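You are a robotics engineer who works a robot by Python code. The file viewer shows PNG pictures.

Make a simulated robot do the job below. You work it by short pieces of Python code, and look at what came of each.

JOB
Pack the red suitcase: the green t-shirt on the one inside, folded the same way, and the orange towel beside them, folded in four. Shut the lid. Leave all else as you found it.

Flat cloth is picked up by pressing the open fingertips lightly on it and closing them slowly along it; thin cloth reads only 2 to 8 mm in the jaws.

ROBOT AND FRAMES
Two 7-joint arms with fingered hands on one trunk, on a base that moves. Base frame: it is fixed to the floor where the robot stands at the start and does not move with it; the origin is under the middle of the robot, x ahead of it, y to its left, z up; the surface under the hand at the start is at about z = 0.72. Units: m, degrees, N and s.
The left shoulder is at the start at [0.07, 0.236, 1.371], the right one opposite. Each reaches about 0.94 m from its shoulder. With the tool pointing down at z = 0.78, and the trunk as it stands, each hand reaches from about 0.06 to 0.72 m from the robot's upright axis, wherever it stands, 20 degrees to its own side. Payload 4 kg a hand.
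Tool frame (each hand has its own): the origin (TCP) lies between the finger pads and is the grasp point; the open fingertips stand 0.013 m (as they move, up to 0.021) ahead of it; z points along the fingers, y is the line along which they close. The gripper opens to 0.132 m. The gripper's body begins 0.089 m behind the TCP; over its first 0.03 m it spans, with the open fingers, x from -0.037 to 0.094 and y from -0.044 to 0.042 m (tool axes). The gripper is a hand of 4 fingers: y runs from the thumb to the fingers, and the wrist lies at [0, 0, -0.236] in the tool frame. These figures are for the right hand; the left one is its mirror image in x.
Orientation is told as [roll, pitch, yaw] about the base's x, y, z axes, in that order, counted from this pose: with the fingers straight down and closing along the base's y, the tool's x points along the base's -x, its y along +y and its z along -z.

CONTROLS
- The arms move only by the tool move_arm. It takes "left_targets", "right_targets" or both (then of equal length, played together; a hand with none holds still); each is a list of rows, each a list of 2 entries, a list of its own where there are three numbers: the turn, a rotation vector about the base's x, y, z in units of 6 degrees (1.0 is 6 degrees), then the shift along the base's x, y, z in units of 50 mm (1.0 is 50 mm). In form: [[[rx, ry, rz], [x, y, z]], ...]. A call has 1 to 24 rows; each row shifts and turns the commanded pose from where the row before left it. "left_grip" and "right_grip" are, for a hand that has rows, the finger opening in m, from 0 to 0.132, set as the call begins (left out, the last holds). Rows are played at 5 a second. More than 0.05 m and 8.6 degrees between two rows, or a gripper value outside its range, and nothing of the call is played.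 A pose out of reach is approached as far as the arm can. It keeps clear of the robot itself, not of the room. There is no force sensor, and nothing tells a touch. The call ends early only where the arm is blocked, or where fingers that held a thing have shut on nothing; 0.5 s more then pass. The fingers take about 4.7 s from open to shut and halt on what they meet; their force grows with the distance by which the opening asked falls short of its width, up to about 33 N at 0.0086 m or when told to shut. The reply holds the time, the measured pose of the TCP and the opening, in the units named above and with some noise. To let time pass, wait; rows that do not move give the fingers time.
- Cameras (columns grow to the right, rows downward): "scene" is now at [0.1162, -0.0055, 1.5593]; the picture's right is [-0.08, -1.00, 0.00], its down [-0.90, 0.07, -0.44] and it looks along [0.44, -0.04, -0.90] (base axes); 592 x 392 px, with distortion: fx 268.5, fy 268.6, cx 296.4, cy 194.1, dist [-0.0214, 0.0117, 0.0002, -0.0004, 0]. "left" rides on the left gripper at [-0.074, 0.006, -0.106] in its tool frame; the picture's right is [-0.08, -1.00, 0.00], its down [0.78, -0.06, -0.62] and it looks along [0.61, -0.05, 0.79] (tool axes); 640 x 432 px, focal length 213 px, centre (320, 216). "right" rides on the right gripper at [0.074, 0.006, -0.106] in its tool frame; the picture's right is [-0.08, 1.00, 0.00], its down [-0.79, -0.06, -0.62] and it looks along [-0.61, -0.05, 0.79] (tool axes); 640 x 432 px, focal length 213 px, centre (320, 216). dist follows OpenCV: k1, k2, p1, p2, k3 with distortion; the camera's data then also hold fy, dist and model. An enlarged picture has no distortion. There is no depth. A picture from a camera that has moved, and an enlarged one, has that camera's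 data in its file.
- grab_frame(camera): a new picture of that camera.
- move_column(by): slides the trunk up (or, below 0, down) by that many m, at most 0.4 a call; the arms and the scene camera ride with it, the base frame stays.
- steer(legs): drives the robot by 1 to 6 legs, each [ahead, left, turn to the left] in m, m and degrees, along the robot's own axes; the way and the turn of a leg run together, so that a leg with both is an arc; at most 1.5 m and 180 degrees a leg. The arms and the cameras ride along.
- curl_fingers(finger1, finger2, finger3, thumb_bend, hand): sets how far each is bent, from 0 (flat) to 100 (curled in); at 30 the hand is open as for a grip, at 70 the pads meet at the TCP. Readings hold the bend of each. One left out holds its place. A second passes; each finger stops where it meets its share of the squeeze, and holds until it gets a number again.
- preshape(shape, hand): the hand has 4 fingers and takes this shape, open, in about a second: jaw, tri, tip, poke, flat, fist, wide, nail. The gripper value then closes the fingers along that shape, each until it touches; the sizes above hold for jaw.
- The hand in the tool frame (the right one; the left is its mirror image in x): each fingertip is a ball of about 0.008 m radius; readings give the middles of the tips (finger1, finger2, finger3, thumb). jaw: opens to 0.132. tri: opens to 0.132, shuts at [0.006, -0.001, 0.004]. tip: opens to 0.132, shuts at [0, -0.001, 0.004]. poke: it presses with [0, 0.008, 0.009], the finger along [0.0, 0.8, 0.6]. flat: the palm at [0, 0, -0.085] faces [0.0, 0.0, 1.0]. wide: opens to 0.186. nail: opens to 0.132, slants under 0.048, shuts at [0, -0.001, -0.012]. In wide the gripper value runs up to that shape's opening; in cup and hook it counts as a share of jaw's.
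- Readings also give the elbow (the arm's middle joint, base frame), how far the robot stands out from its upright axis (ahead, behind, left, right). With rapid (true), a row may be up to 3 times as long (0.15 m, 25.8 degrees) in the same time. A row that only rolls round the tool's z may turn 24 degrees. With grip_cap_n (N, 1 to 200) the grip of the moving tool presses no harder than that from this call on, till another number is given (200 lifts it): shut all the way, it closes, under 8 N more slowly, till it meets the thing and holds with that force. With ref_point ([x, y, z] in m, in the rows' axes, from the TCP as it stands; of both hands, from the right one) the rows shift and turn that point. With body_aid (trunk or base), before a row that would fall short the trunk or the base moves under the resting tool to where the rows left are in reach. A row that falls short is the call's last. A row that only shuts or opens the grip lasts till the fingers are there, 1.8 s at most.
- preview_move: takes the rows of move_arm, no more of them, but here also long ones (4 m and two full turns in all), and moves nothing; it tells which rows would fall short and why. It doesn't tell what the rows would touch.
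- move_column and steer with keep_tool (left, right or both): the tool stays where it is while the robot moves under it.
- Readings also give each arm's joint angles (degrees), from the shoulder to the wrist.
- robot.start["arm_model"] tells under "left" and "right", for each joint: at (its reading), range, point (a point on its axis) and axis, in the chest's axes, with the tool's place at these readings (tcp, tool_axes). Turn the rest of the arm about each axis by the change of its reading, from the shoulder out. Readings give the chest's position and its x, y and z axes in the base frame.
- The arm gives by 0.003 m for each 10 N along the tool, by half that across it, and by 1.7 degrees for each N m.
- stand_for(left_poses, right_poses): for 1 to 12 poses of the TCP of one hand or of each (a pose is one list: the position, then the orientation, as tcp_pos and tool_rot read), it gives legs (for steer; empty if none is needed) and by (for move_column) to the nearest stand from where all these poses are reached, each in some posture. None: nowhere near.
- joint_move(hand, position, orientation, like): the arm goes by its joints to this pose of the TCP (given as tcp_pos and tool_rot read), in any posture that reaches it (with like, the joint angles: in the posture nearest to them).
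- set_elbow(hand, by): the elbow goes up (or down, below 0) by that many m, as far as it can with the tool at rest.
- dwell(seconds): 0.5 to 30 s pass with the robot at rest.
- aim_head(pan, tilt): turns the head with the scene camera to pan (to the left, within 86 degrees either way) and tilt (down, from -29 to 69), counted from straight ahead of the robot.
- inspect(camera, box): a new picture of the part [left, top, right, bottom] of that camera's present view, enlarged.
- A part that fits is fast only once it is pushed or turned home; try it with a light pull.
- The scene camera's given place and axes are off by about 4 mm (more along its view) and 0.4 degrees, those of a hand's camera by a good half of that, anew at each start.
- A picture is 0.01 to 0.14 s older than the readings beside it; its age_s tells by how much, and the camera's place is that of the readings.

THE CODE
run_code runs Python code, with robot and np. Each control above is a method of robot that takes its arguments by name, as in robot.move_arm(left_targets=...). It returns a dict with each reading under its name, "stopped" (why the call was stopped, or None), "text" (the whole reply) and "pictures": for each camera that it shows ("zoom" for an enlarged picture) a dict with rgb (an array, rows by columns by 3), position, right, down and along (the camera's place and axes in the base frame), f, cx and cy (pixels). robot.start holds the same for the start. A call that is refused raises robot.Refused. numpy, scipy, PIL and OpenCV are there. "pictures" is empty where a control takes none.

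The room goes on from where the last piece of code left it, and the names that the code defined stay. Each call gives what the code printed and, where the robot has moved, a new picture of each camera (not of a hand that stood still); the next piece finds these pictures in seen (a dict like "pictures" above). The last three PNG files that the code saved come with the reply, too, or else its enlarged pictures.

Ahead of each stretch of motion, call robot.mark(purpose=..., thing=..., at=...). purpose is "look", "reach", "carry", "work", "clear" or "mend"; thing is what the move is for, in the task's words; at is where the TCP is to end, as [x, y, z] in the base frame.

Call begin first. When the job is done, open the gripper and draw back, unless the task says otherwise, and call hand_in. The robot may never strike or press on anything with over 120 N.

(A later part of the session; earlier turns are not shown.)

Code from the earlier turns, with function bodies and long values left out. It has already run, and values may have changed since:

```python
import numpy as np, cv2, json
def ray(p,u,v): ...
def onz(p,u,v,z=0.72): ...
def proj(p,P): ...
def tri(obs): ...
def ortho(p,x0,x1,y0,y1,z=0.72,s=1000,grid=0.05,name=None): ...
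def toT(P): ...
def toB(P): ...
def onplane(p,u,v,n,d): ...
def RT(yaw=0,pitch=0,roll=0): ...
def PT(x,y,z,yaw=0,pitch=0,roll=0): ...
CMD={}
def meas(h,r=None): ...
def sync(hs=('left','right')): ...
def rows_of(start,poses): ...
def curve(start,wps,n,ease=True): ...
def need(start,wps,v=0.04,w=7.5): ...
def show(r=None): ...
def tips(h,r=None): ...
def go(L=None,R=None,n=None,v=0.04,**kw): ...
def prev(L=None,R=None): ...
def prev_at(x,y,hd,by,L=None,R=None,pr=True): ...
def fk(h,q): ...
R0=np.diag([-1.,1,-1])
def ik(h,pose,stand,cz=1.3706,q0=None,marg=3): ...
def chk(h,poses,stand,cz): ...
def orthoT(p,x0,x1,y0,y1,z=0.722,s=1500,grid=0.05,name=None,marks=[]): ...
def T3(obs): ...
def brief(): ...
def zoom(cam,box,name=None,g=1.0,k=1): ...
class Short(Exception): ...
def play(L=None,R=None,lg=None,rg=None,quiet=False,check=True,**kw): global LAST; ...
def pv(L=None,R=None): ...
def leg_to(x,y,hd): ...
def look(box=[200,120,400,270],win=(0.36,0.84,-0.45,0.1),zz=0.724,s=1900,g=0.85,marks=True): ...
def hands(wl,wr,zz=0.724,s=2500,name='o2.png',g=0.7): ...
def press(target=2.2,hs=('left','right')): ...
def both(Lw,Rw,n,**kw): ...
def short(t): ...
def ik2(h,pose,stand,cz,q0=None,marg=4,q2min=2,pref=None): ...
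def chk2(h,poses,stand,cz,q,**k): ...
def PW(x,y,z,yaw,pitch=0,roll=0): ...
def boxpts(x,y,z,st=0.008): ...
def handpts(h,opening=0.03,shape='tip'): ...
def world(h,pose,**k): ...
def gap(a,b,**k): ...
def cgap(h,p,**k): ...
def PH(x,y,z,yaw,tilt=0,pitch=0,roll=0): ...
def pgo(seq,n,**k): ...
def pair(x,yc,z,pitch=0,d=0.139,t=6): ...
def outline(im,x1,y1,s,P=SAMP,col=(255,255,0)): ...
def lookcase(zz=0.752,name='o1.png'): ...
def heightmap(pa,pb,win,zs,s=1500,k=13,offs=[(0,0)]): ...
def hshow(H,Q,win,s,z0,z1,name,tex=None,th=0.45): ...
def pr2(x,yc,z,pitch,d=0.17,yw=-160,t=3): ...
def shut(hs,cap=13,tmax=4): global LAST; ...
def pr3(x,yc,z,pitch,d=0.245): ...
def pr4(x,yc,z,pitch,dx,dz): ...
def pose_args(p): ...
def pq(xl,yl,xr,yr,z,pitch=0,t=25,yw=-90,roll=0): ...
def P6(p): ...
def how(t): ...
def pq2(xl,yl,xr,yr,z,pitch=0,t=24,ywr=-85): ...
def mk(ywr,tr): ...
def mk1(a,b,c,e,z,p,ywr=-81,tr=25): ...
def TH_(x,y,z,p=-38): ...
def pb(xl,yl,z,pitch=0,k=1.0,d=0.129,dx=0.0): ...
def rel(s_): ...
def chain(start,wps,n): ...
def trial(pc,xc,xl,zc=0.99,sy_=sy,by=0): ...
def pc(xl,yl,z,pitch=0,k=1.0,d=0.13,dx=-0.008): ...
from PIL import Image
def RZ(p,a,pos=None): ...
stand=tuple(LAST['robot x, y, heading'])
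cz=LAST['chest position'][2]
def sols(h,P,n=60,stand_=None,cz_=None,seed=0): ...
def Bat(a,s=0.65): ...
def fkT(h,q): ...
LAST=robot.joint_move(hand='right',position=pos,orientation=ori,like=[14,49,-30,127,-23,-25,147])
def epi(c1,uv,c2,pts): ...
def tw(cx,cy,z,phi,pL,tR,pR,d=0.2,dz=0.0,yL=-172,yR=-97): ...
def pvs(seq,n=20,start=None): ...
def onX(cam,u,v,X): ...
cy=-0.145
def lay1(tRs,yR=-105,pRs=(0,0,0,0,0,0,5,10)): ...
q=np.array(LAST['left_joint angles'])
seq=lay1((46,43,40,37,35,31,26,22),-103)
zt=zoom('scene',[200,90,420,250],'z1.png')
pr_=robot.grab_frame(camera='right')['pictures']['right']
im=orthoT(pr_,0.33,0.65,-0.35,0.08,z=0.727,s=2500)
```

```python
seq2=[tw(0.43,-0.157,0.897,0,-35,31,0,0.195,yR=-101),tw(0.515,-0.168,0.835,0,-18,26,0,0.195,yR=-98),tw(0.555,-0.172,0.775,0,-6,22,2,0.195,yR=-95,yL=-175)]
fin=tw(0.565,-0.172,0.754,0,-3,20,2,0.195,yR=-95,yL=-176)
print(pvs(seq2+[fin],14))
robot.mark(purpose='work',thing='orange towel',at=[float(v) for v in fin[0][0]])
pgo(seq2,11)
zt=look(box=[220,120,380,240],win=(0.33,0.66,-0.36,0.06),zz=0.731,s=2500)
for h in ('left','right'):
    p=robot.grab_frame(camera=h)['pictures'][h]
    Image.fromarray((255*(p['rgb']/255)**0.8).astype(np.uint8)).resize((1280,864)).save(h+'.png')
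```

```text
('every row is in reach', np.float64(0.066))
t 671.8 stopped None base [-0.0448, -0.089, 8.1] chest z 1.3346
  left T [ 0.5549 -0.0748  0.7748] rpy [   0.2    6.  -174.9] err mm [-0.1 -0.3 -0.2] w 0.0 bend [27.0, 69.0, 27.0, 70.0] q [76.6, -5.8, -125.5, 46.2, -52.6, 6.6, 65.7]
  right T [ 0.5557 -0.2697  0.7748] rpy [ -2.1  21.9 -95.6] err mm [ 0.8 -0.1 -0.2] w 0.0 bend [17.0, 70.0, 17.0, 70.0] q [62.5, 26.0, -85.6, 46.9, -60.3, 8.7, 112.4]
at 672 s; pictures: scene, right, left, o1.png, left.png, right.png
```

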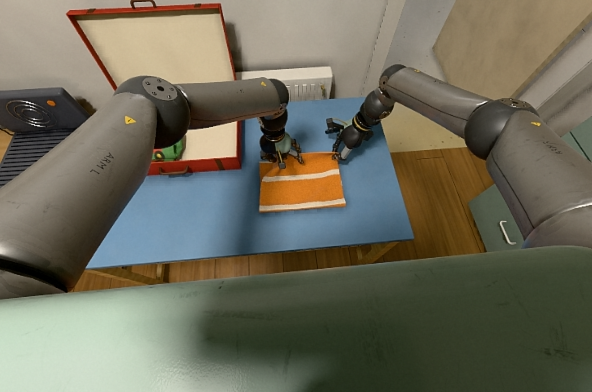

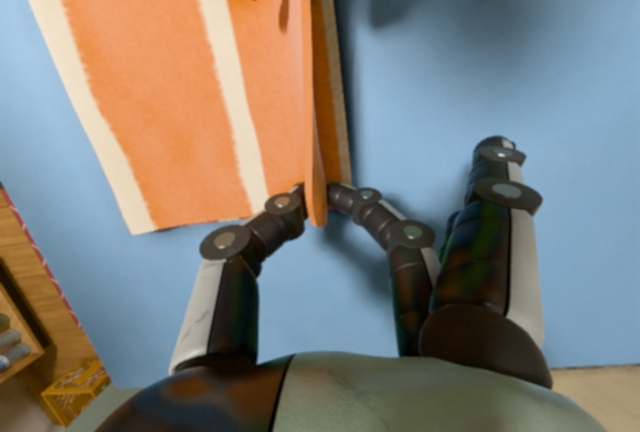

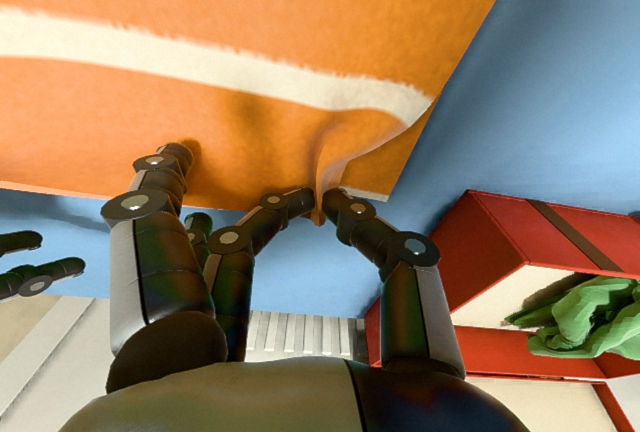

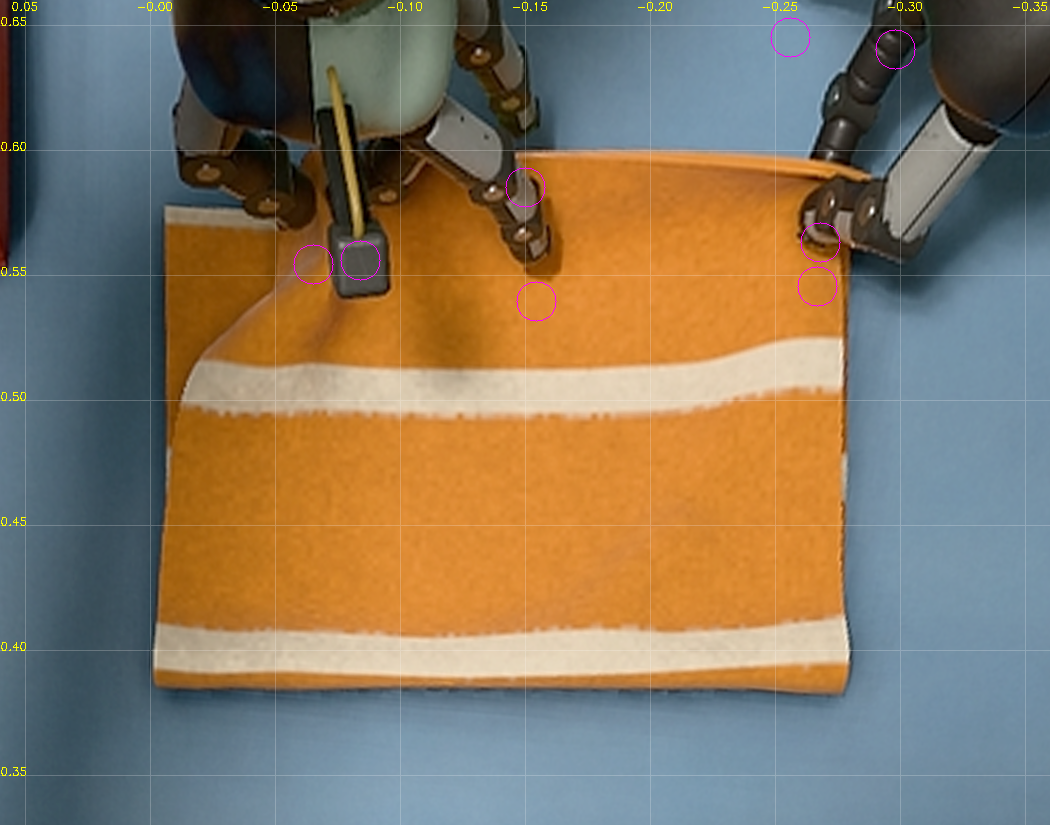

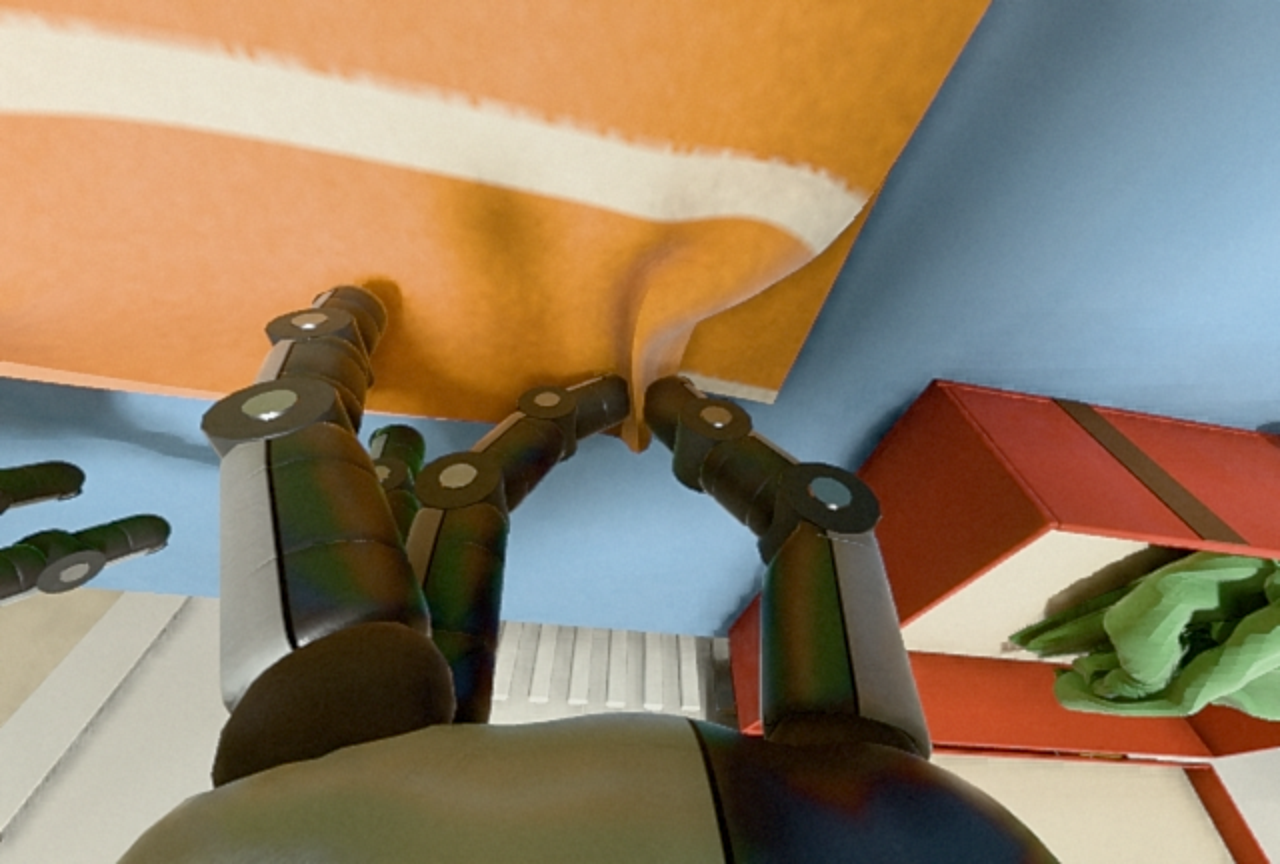

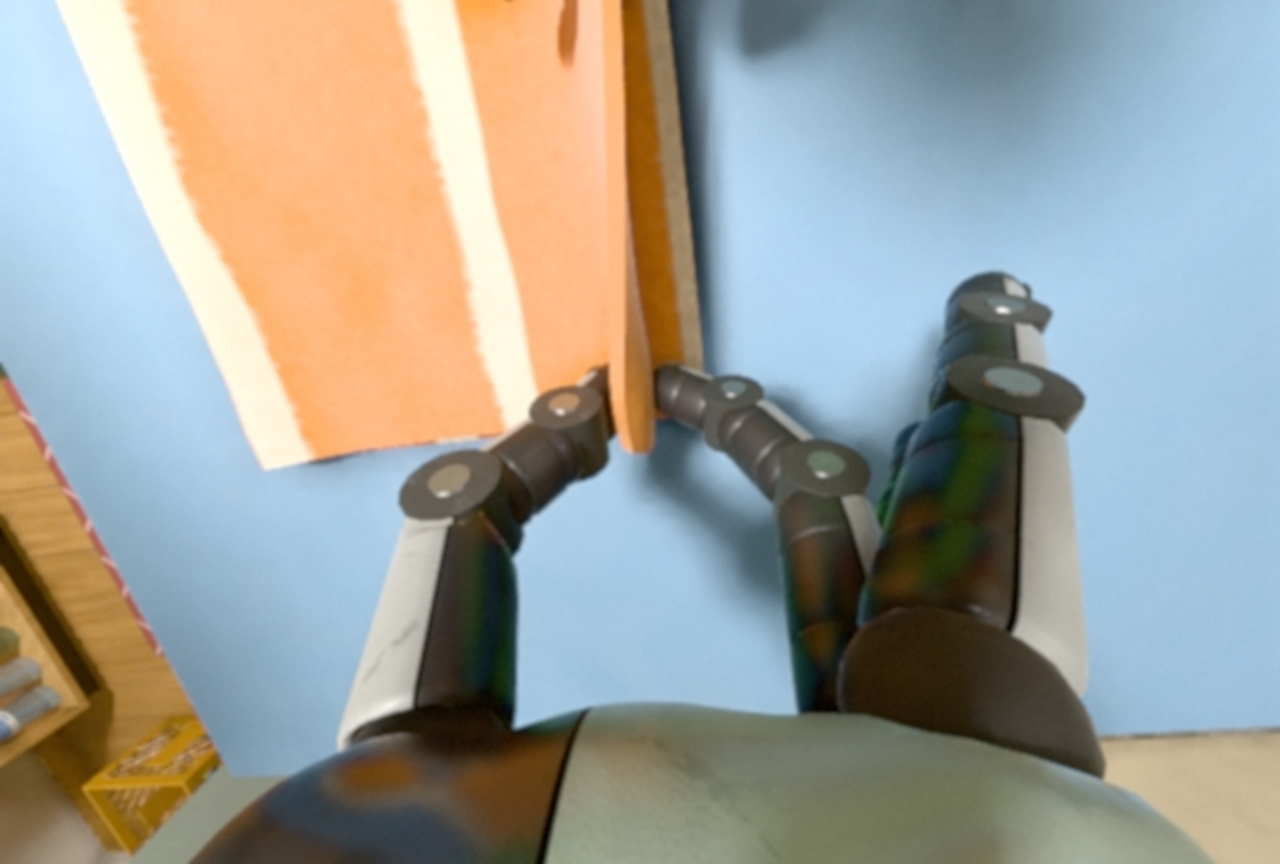

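```python
l1=PH(0.551,-0.074,0.772,-175,0,-6); r1=RZ(PH(0,0,0,-95,22,2),0,[0.546,-0.270,0.764])
robot.mark(purpose='clear',thing='orange towel',at=[float(v) for v in toB([0.52,-0.05,0.84])])
both([l1],[r1],2,quiet=True)
play([l1]*5,[r1]*5,lg=0.045,rg=0.04,quiet=True); brief()
zt=look(box=[220,120,380,240],win=(0.33,0.66,-0.36,0.06),zz=0.731,s=2500)
for h in ('left','right'):
    p=robot.grab_frame(camera=h)['pictures'][h]
    Image.fromarray((255*(p['rgb']/255)**0.8).astype(np.uint8)).resize((960,648)).save(h+'.png')
```

```text
674.5  | l cmd z 0.7720 dz 0.1 tipz [-11.5   4.5 -10.8   2.5] tipy [102.5  31.9 100.5 -32.2] w 0.0454 | r cmd z 0.7640 dz -0.2 tipz [ -8.3   4.9 -13.    4.3] tipy [ 98.   28.3 102.5 -30. ] w 0.0407
at 675 s; pictures: scene, right, left, o1.png, left.png, right.png
```

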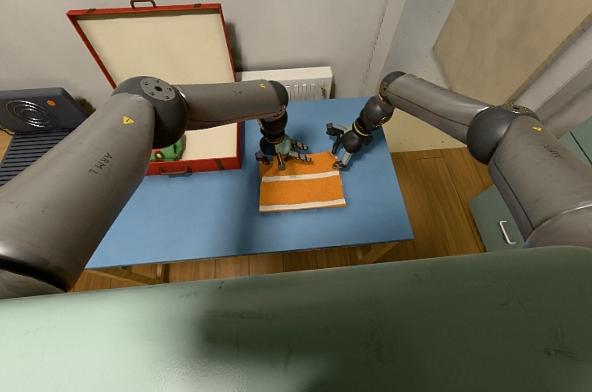

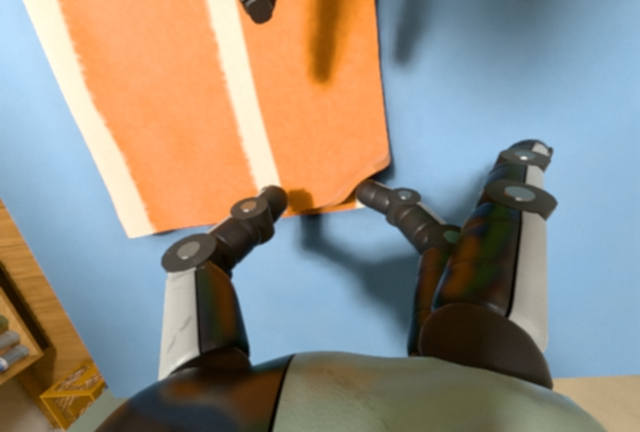

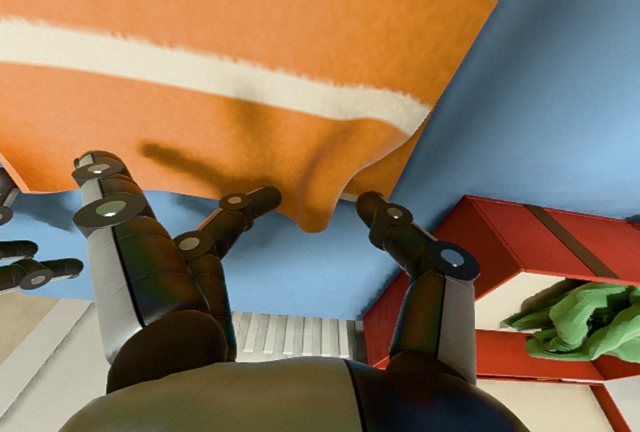

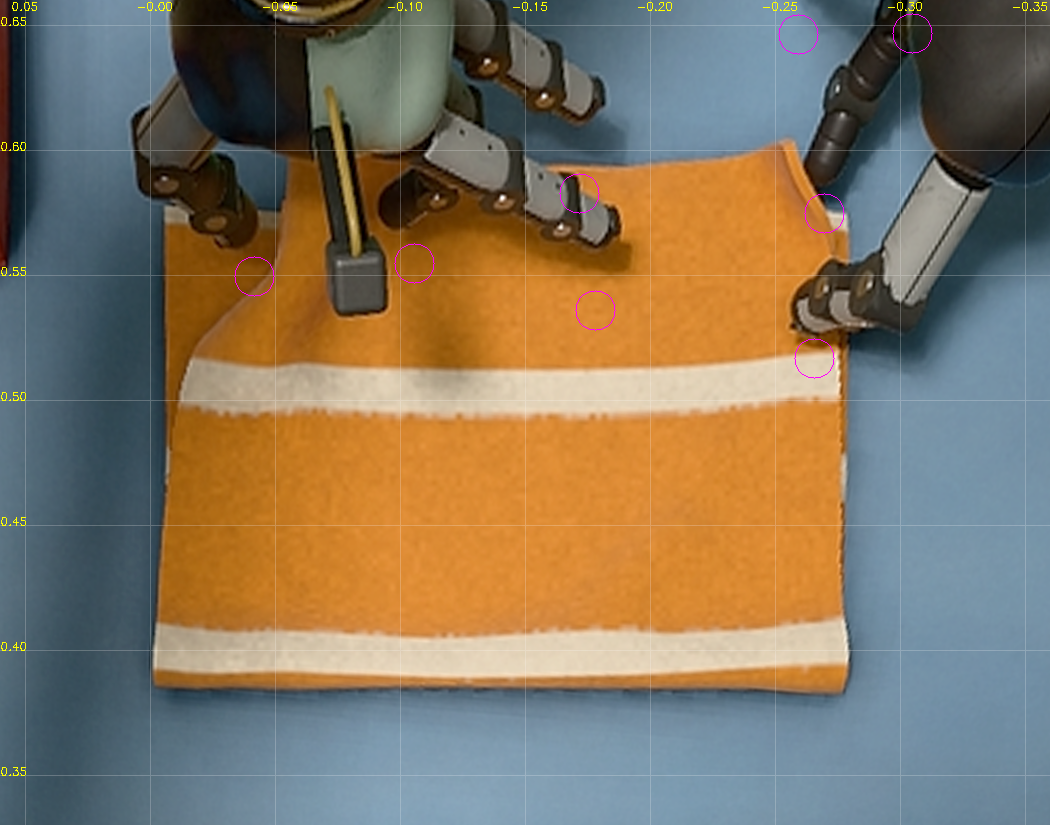

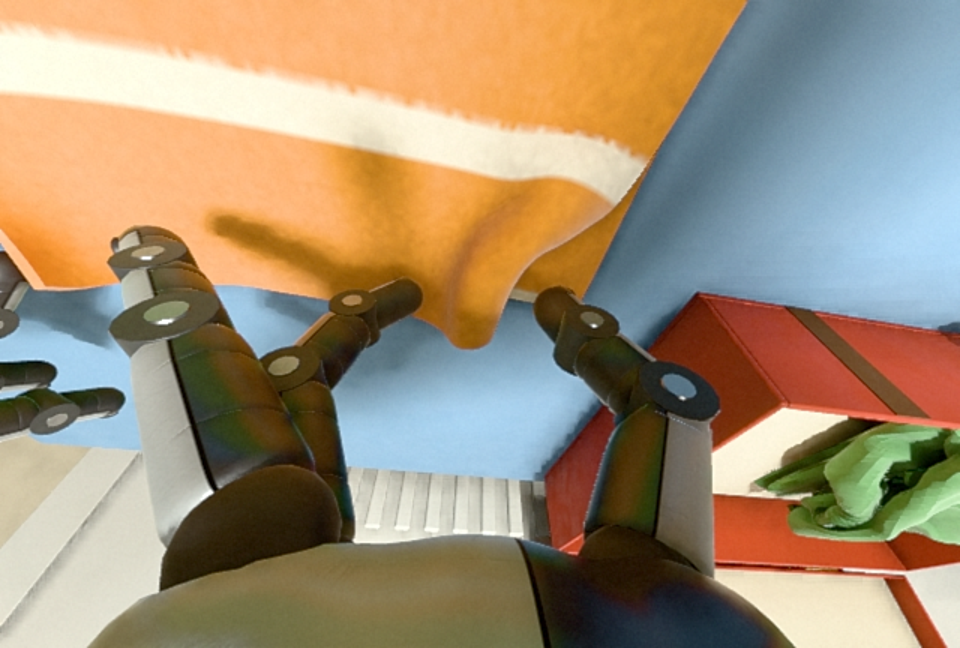

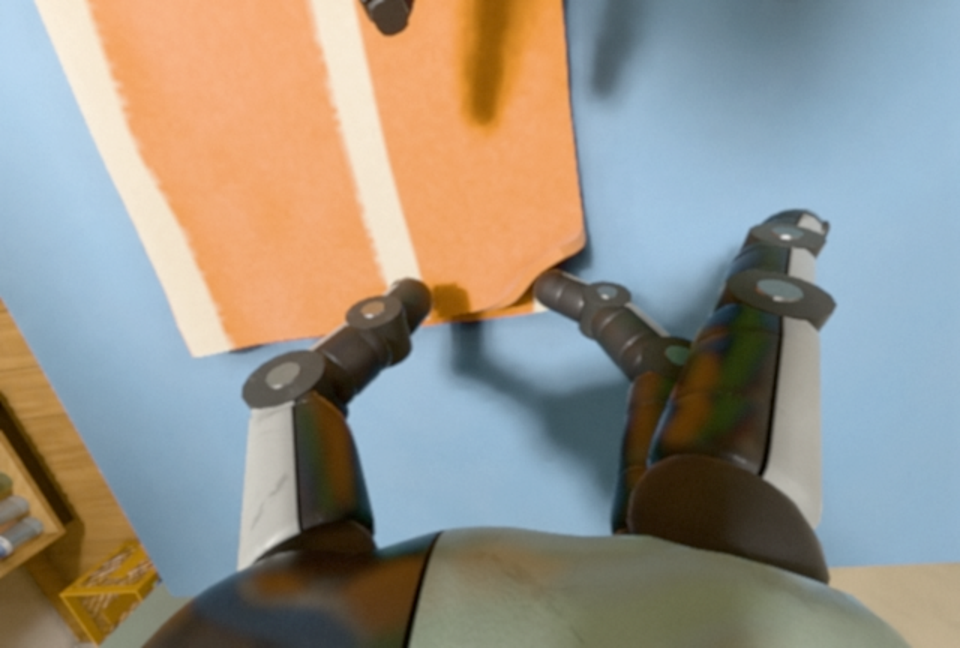

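```python
zl=zoom('left',[270,90,450,250],'z1.png')
zt=zoom('scene',[250,140,295,180],'z2.png')
for n_ in ('z1.png','z2.png'):
    im=Image.open(n_); a=np.array(im); Image.fromarray((255*(a/255)**0.8).astype(np.uint8)).resize((im.width*2,im.height*2),Image.LANCZOS).save(n_)
```

```text
at 675 s; pictures: z1.png, z2.png
```

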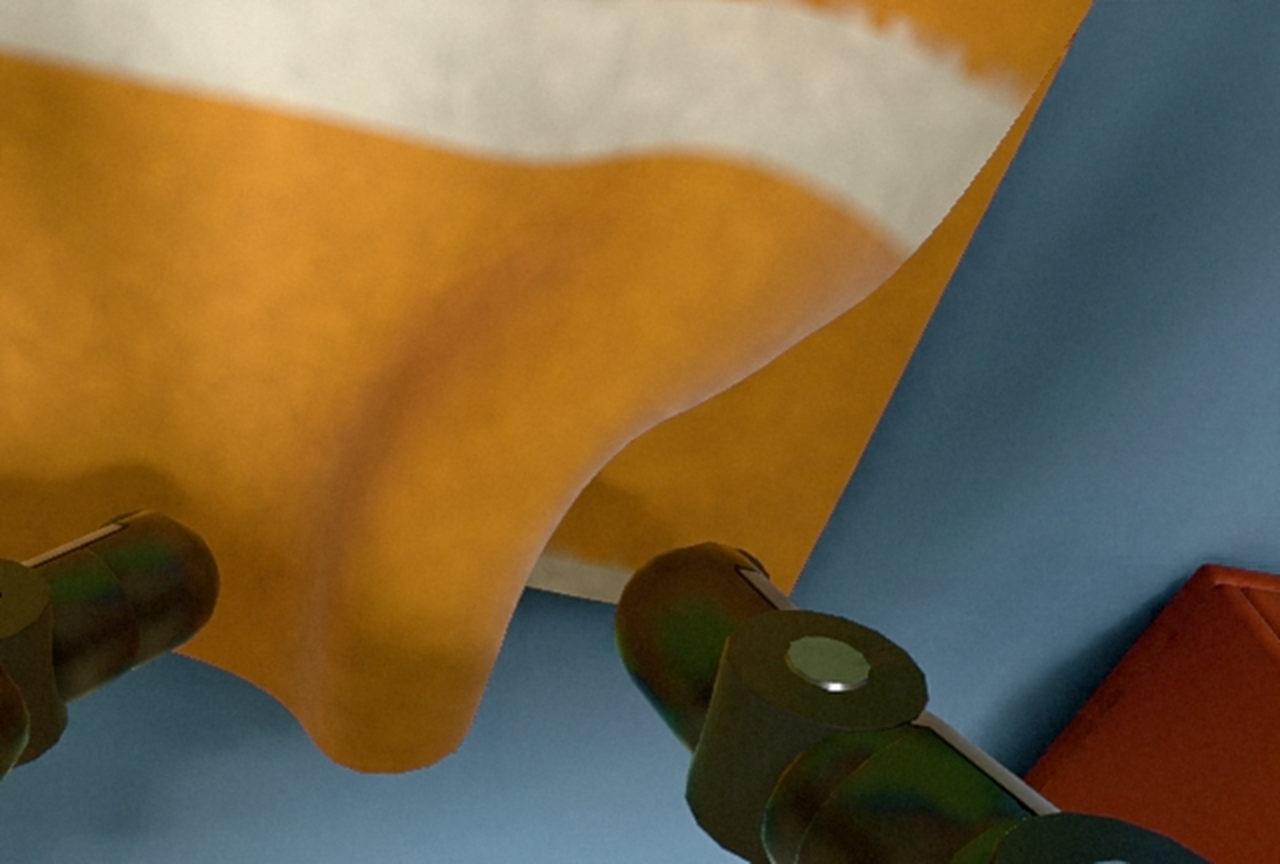

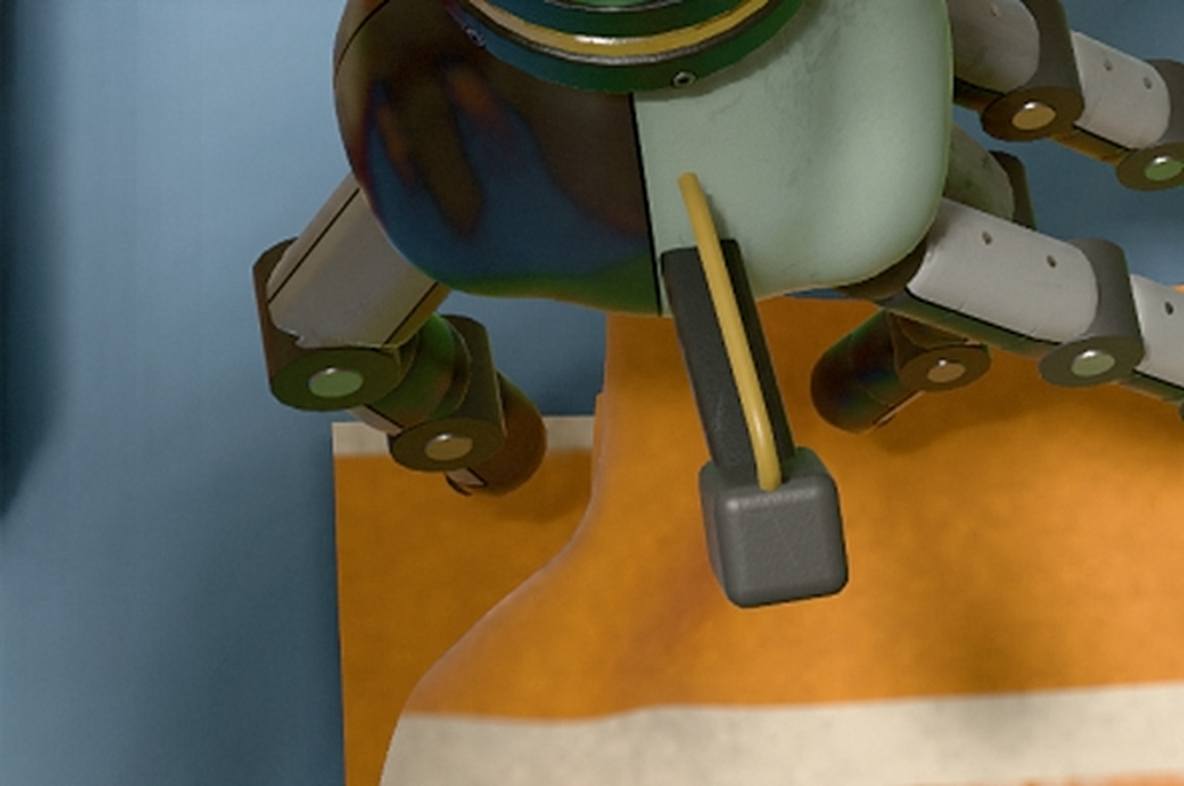

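```python
robot.mark(purpose='mend',thing='orange towel',at=[float(v) for v in toB([0.562,-0.088,0.745])])
l2=PH(0.561,-0.071,0.760,-177,0,-5)
both([l2,l2],[RZ(PH(0,0,0,-95,22,2),0,[0.548,-0.295,0.764]),RZ(PH(0,0,0,-95,20,-3),0,[0.53,-0.325,0.80])],5,lg=0.0,grip_cap_n=10,quiet=True); brief()
shut(['left'],cap=10)
go([PH(0.561,-0.068,0.788,-177,0,-5)],None,n=3,quiet=True); brief()
zl=zoom('left',[270,90,450,250],'z1.png')
zt=zoom('scene',[250,135,300,175],'z2.png')
```

```text
676.0  | l cmd z 0.7600 dz -0.3 tipz [-11.5   6.5 -10.1   2.5] tipy [102.5  12.7 100.6 -17.8] w 0.0126 | r cmd z 0.8000 dz -0.1 tipz [ -8.3   4.9 -13.    4.3] tipy [ 98.   28.3 102.5 -30. ] w 0.0407
677.9  | l cmd z 0.7600 dz 0.2 tipz [1.8 6.1 1.8 3.9] tipy [ 81.8   7.8  84.3 -13.1] w 0.0000 | r cmd z 0.8000 dz -0.5 tipz [ -8.3   4.9 -13.    4.3] tipy [ 98.   28.3 102.5 -30. ] w 0.0407
679.1  | l cmd z 0.7880 dz 0.9 tipz [3.5 6.1 2.8 3.9] tipy [ 77.9   7.8  81.4 -13.1] w 0.0000 | r cmd z 0.8000 dz -0.5 tipz [ -8.3   4.9 -13.    4.3] tipy [ 98.   28.3 102.5 -30. ] w 0.0407
at 679 s; pictures: scene, right, left, z1.png, z2.png
```

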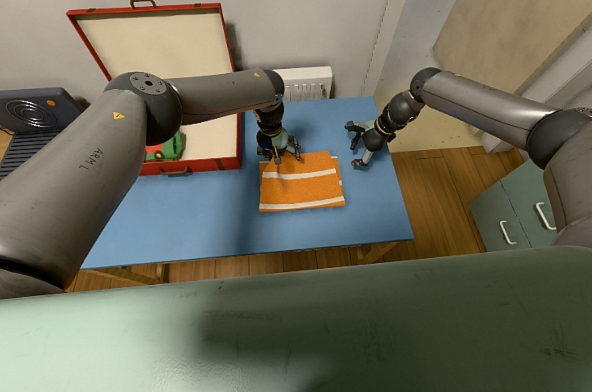

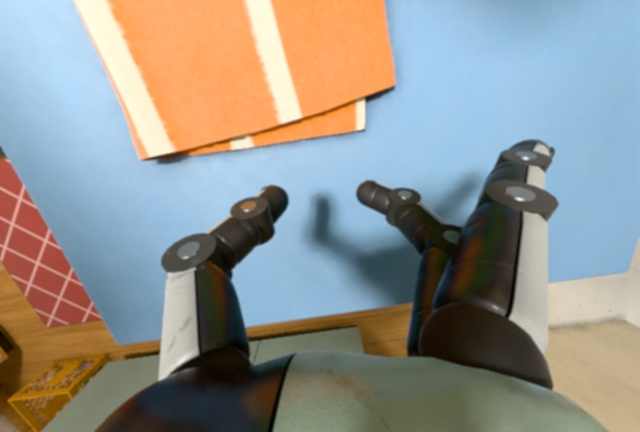

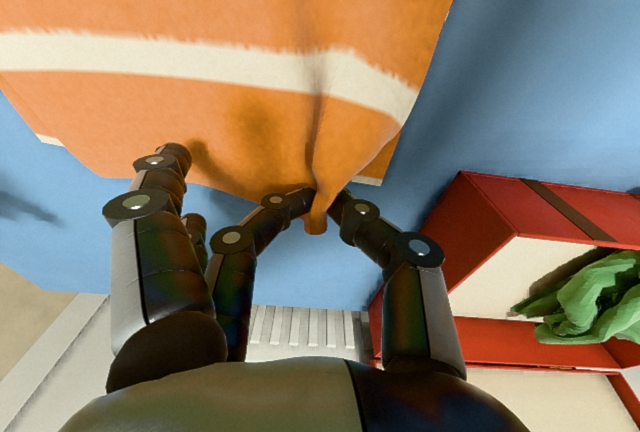

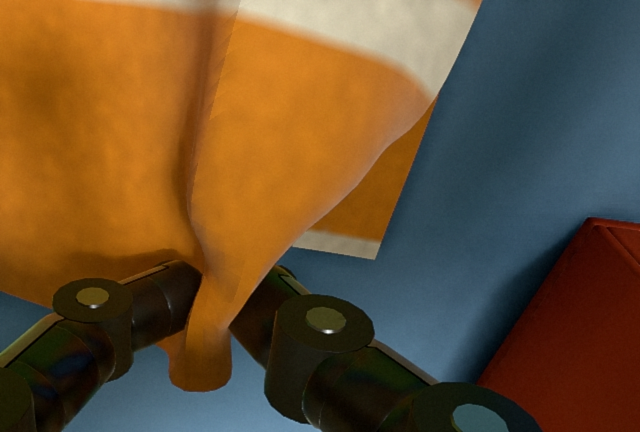

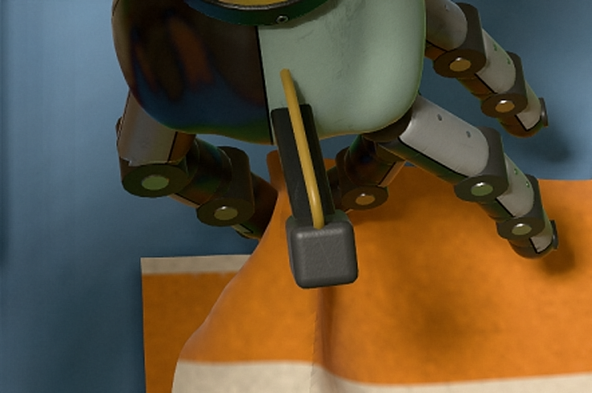

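```python
zt=look(box=[220,120,380,240],win=(0.33,0.66,-0.36,0.06),zz=0.731,s=2500)
pr_=robot.grab_frame(camera='right')['pictures']['right']
print('top corner',toT(onz(pr_,396,87,0.730)),'bottom corner',toT(onz(pr_,366,130,0.727)))
```

```text
top corner [ 0.6055 -0.2565  0.73  ] bottom corner [ 0.5792 -0.2849  0.727 ]
at 679 s; pictures: o1.png
```

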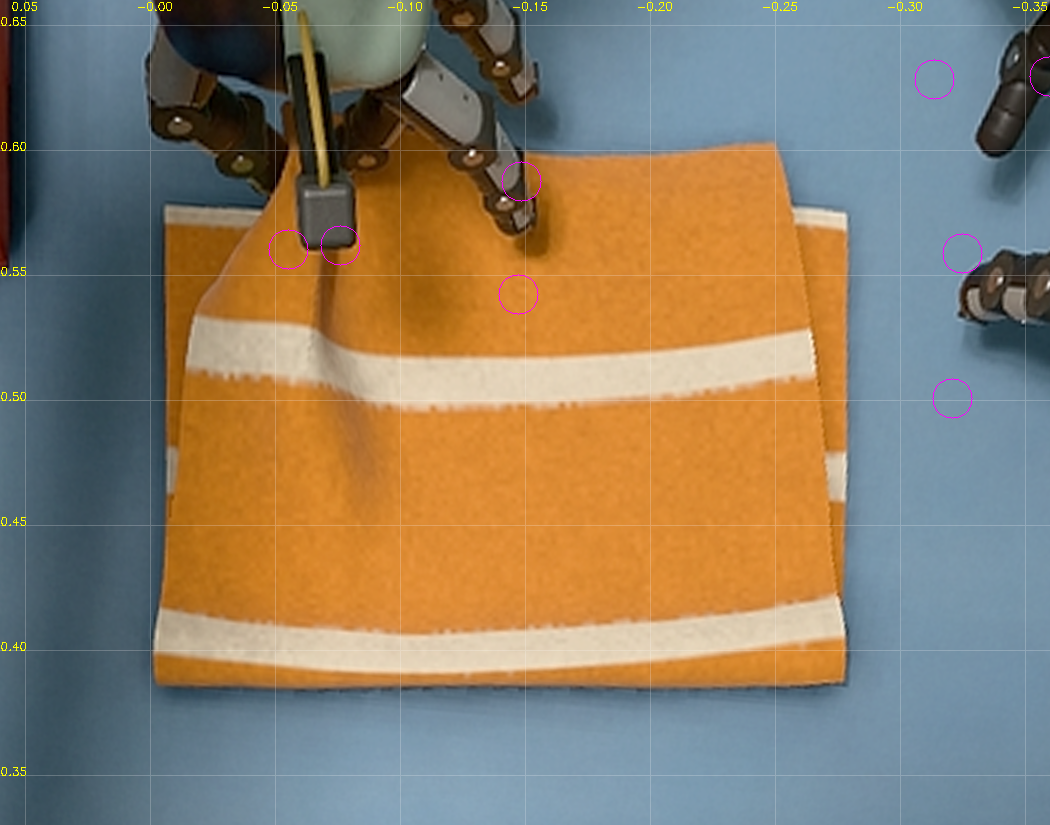

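```python
def at_tip(h,P,i,target):
    "pose with the orientation of P that puts fingertip i's middle on target (T frame)"
    M=P[1].as_matrix()@R0; return (toB(target)-M@np.array(LAST[h+'_fingertips'][i]),P[1])
O=PH(0,0,0,-95,10,-12)
Ra=at_tip('right',O,3,[0.594,-0.244,0.752]); Rb=at_tip('right',O,3,[0.594,-0.244,0.734]); Rc=at_tip('right',O,3,[0.582,-0.271,0.734])
print(toT(Ra[0]),how(pv(None,[PH(0.59,-0.285,0.785,-95,15,-8),Ra,Rb,Rc])),gap(CMD['left'],Rb,opening=0.03,shape='tip'),gap(PH(0.553,-0.093,0.748,-177,0,-3),Rc,opening=0.03,shape='tip'))
print(how(pv([PH(0.553,-0.093,0.748,-177,0,-3)],None)))
```

```text
[ 0.6223 -0.2473  0.7624] OK 0.015085648829606167 0.04297956082539026
OK
at 679 s; pictures: scene
```

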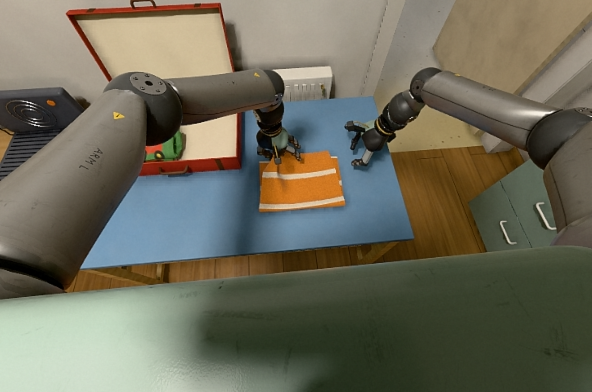

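```python
O=PH(0,0,0,-95,16,-12)
Ra=at_tip('right',O,3,[0.594,-0.244,0.748]); Rb=at_tip('right',O,3,[0.594,-0.244,0.734]); Rc=at_tip('right',O,3,[0.582,-0.271,0.734])
print(how(pv(None,[PH(0.59,-0.285,0.785,-95,18,-8),Ra,Rb,Rc])),gap(CMD['left'],Rb,opening=0.04,shape='tip'))
go(None,[PH(0.595,-0.28,0.785,-95,18,-8),Ra],n=6)
hands(None,(0.58,-0.25),zz=0.729,s=3500)
```

```text
OK 0.027587768819666406
t 681.0 stopped None base [-0.0448, -0.089, 8.1] chest z 1.3337
  left T [ 0.5609 -0.0681  0.7889] rpy [   0.2    5.3 -177.2] err mm [-0.1 -0.1  0.9] w 0.0 bend [26.0, 70.0, 27.0, 69.0] q [77.1, -3.9, -121.3, 46.4, -55.7, 5.7, 60.1]
  right T [ 0.623  -0.2482  0.7575] rpy [ 12.4  16.7 -91.4] err mm [ 0.8 -0.4 -0.8] w 0.0407 bend [5.0, 58.0, 0.0, 58.0] q [61.6, 20.2, -86.6, 42.5, -47.9, -1.3, 109.7]
at 681 s; pictures: scene, right, o2.png
```

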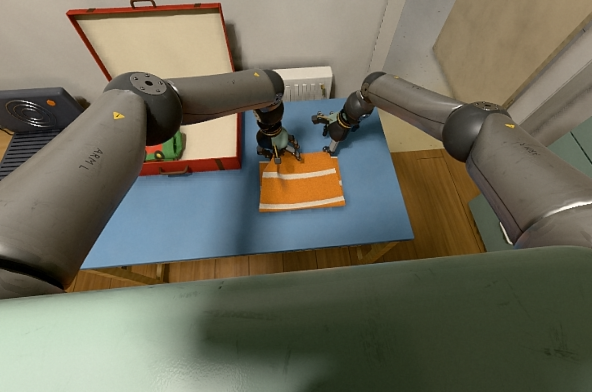

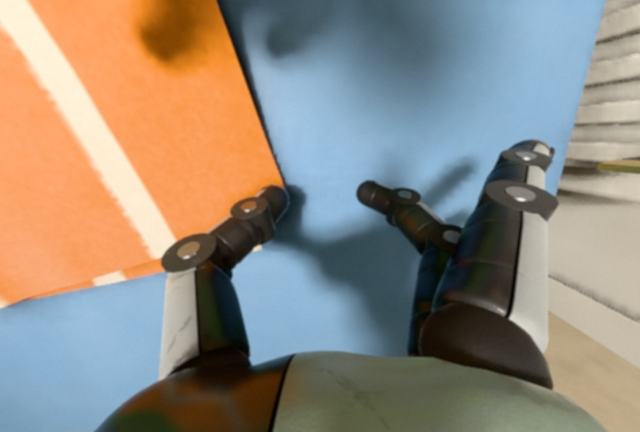

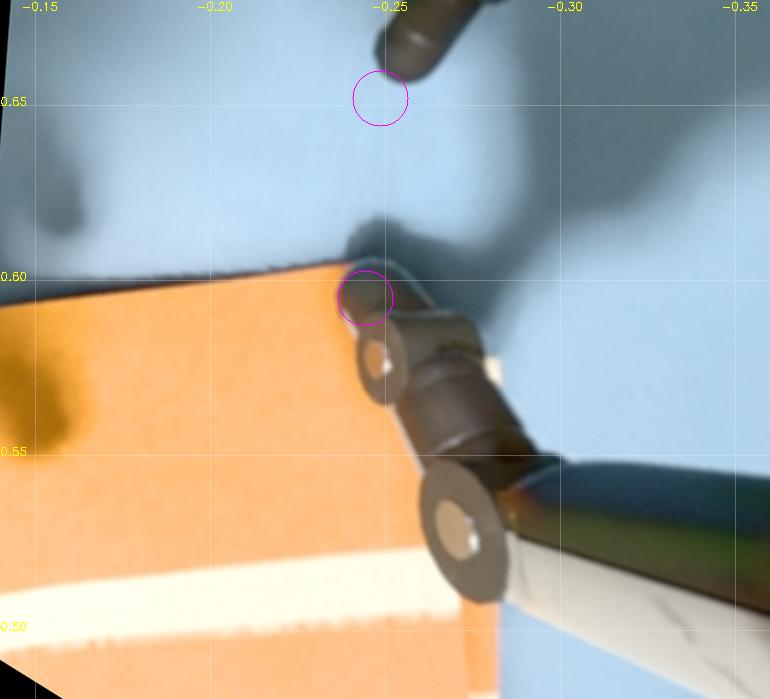

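```python
Rb=at_tip('right',O,3,[0.595,-0.244,0.7325]); Rc=at_tip('right',O,3,[0.584,-0.271,0.7325])
go(None,[Rb],n=2,quiet=True); brief()
press(1.2,hs=('right',))
dzr=CMD['right'][0][2]-Rb[0][2]; Rc=(Rc[0]+[0,0,dzr],Rc[1]); Rm=((CMD['right'][0]+Rc[0])/2,Rc[1])
both([PH(0.557,-0.074,0.772,-177,0,-4),PH(0.553,-0.092,0.753,-177,0,-3)],[Rm,Rc],6,quiet=True); brief()
zt=look(box=[220,120,380,240],win=(0.33,0.66,-0.36,0.06),zz=0.731,s=2500)
zl=zoom('left',[270,90,450,250],'z1.png')
```

```text
681.7  | l cmd z 0.7880 dz 0.9 tipz [3.5 6.1 4.3 3.9] tipy [ 77.9   7.8  77.3 -13.1] w 0.0000 | r cmd z 0.7428 dz 0.7 tipz [ -8.3   4.9 -13.    4.3] tipy [ 98.   28.3 102.5 -30. ] w 0.0409
684.3  | l cmd z 0.7530 dz -0.3 tipz [3.5 6.1 4.3 3.9] tipy [ 77.9   7.8  77.3 -13.1] w 0.0000 | r cmd z 0.7428 dz 0.5 tipz [ -8.3   4.9 -13.    3.2] tipy [ 98.   28.3 102.5 -30.4] w 0.0418
at 684 s; pictures: scene, right, left, o1.png, z1.png
```

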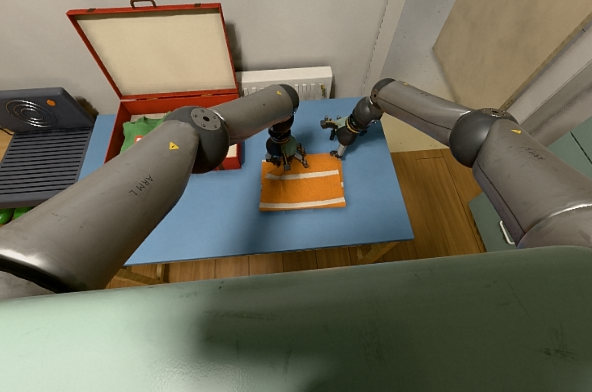

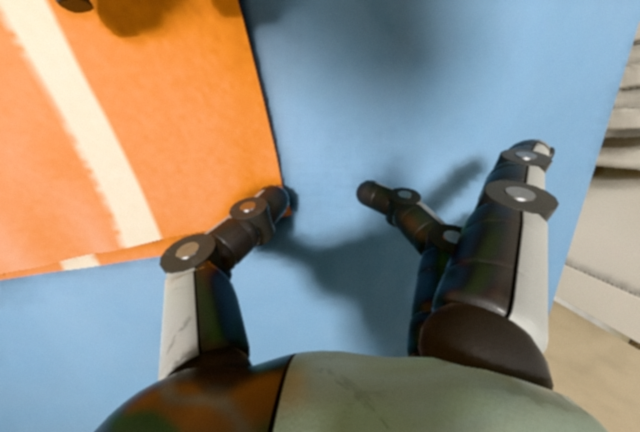

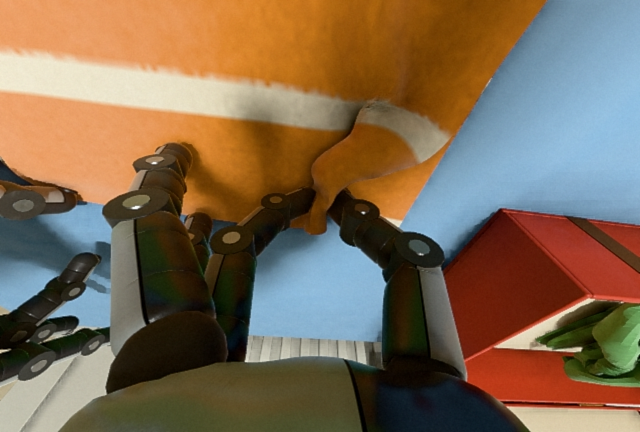

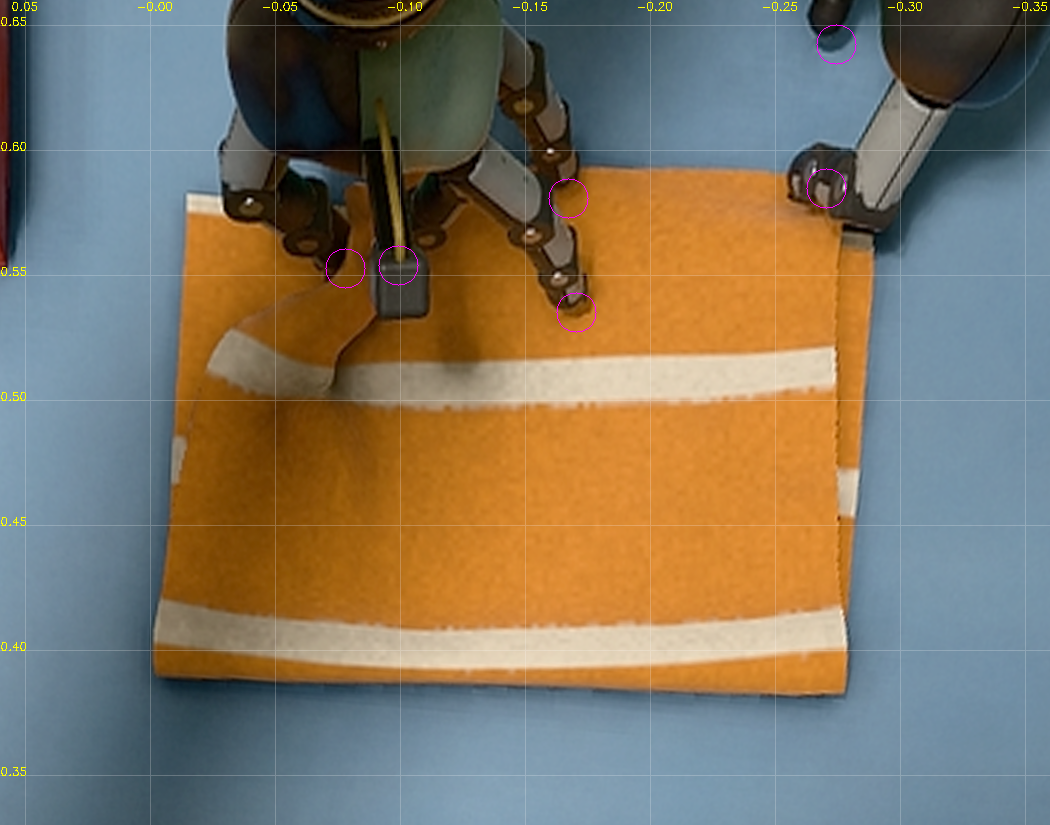

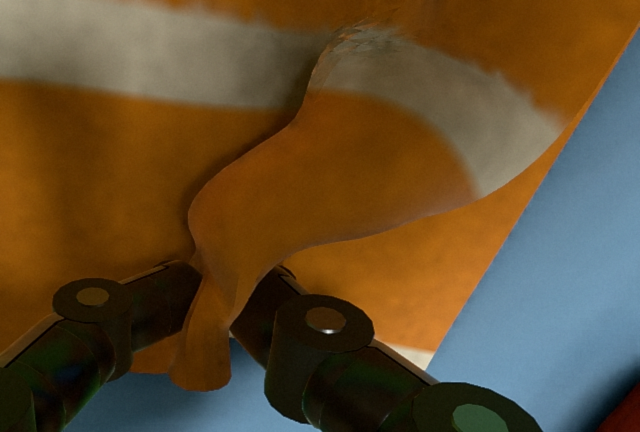

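```python
zt=zoom('scene',[255,145,300,185],'z2.png')
zl=zoom('left',[280,150,400,250],'z1.png')
for n_ in ('z1.png','z2.png'):
    im=Image.open(n_); a=np.array(im); Image.fromarray((255*(a/a.max())**0.7).astype(np.uint8)).resize((im.width*2,im.height*2),Image.LANCZOS).save(n_)
show()
```

```text
t 684.3 stopped None base [-0.0448, -0.089, 8.1] chest z 1.3338
  left T [ 0.5528 -0.0915  0.7527] rpy [  -0.1    3.2 -176.8] err mm [-0.2  0.5 -0.3] w 0.0 bend [26.0, 70.0, 27.0, 69.0] q [69.8, -14.5, -126.7, 26.3, -55.2, 14.2, 56.1]
  right T [ 0.6136 -0.2742  0.7433] rpy [ 12.3  16.7 -91.4] err mm [1.2 0.7 0.5] w 0.0418 bend [5.0, 58.0, 0.0, 57.0] q [59.8, 22.7, -86.0, 42.9, -46.8, -0.4, 107.4]
at 684 s; pictures: z1.png, z2.png
```

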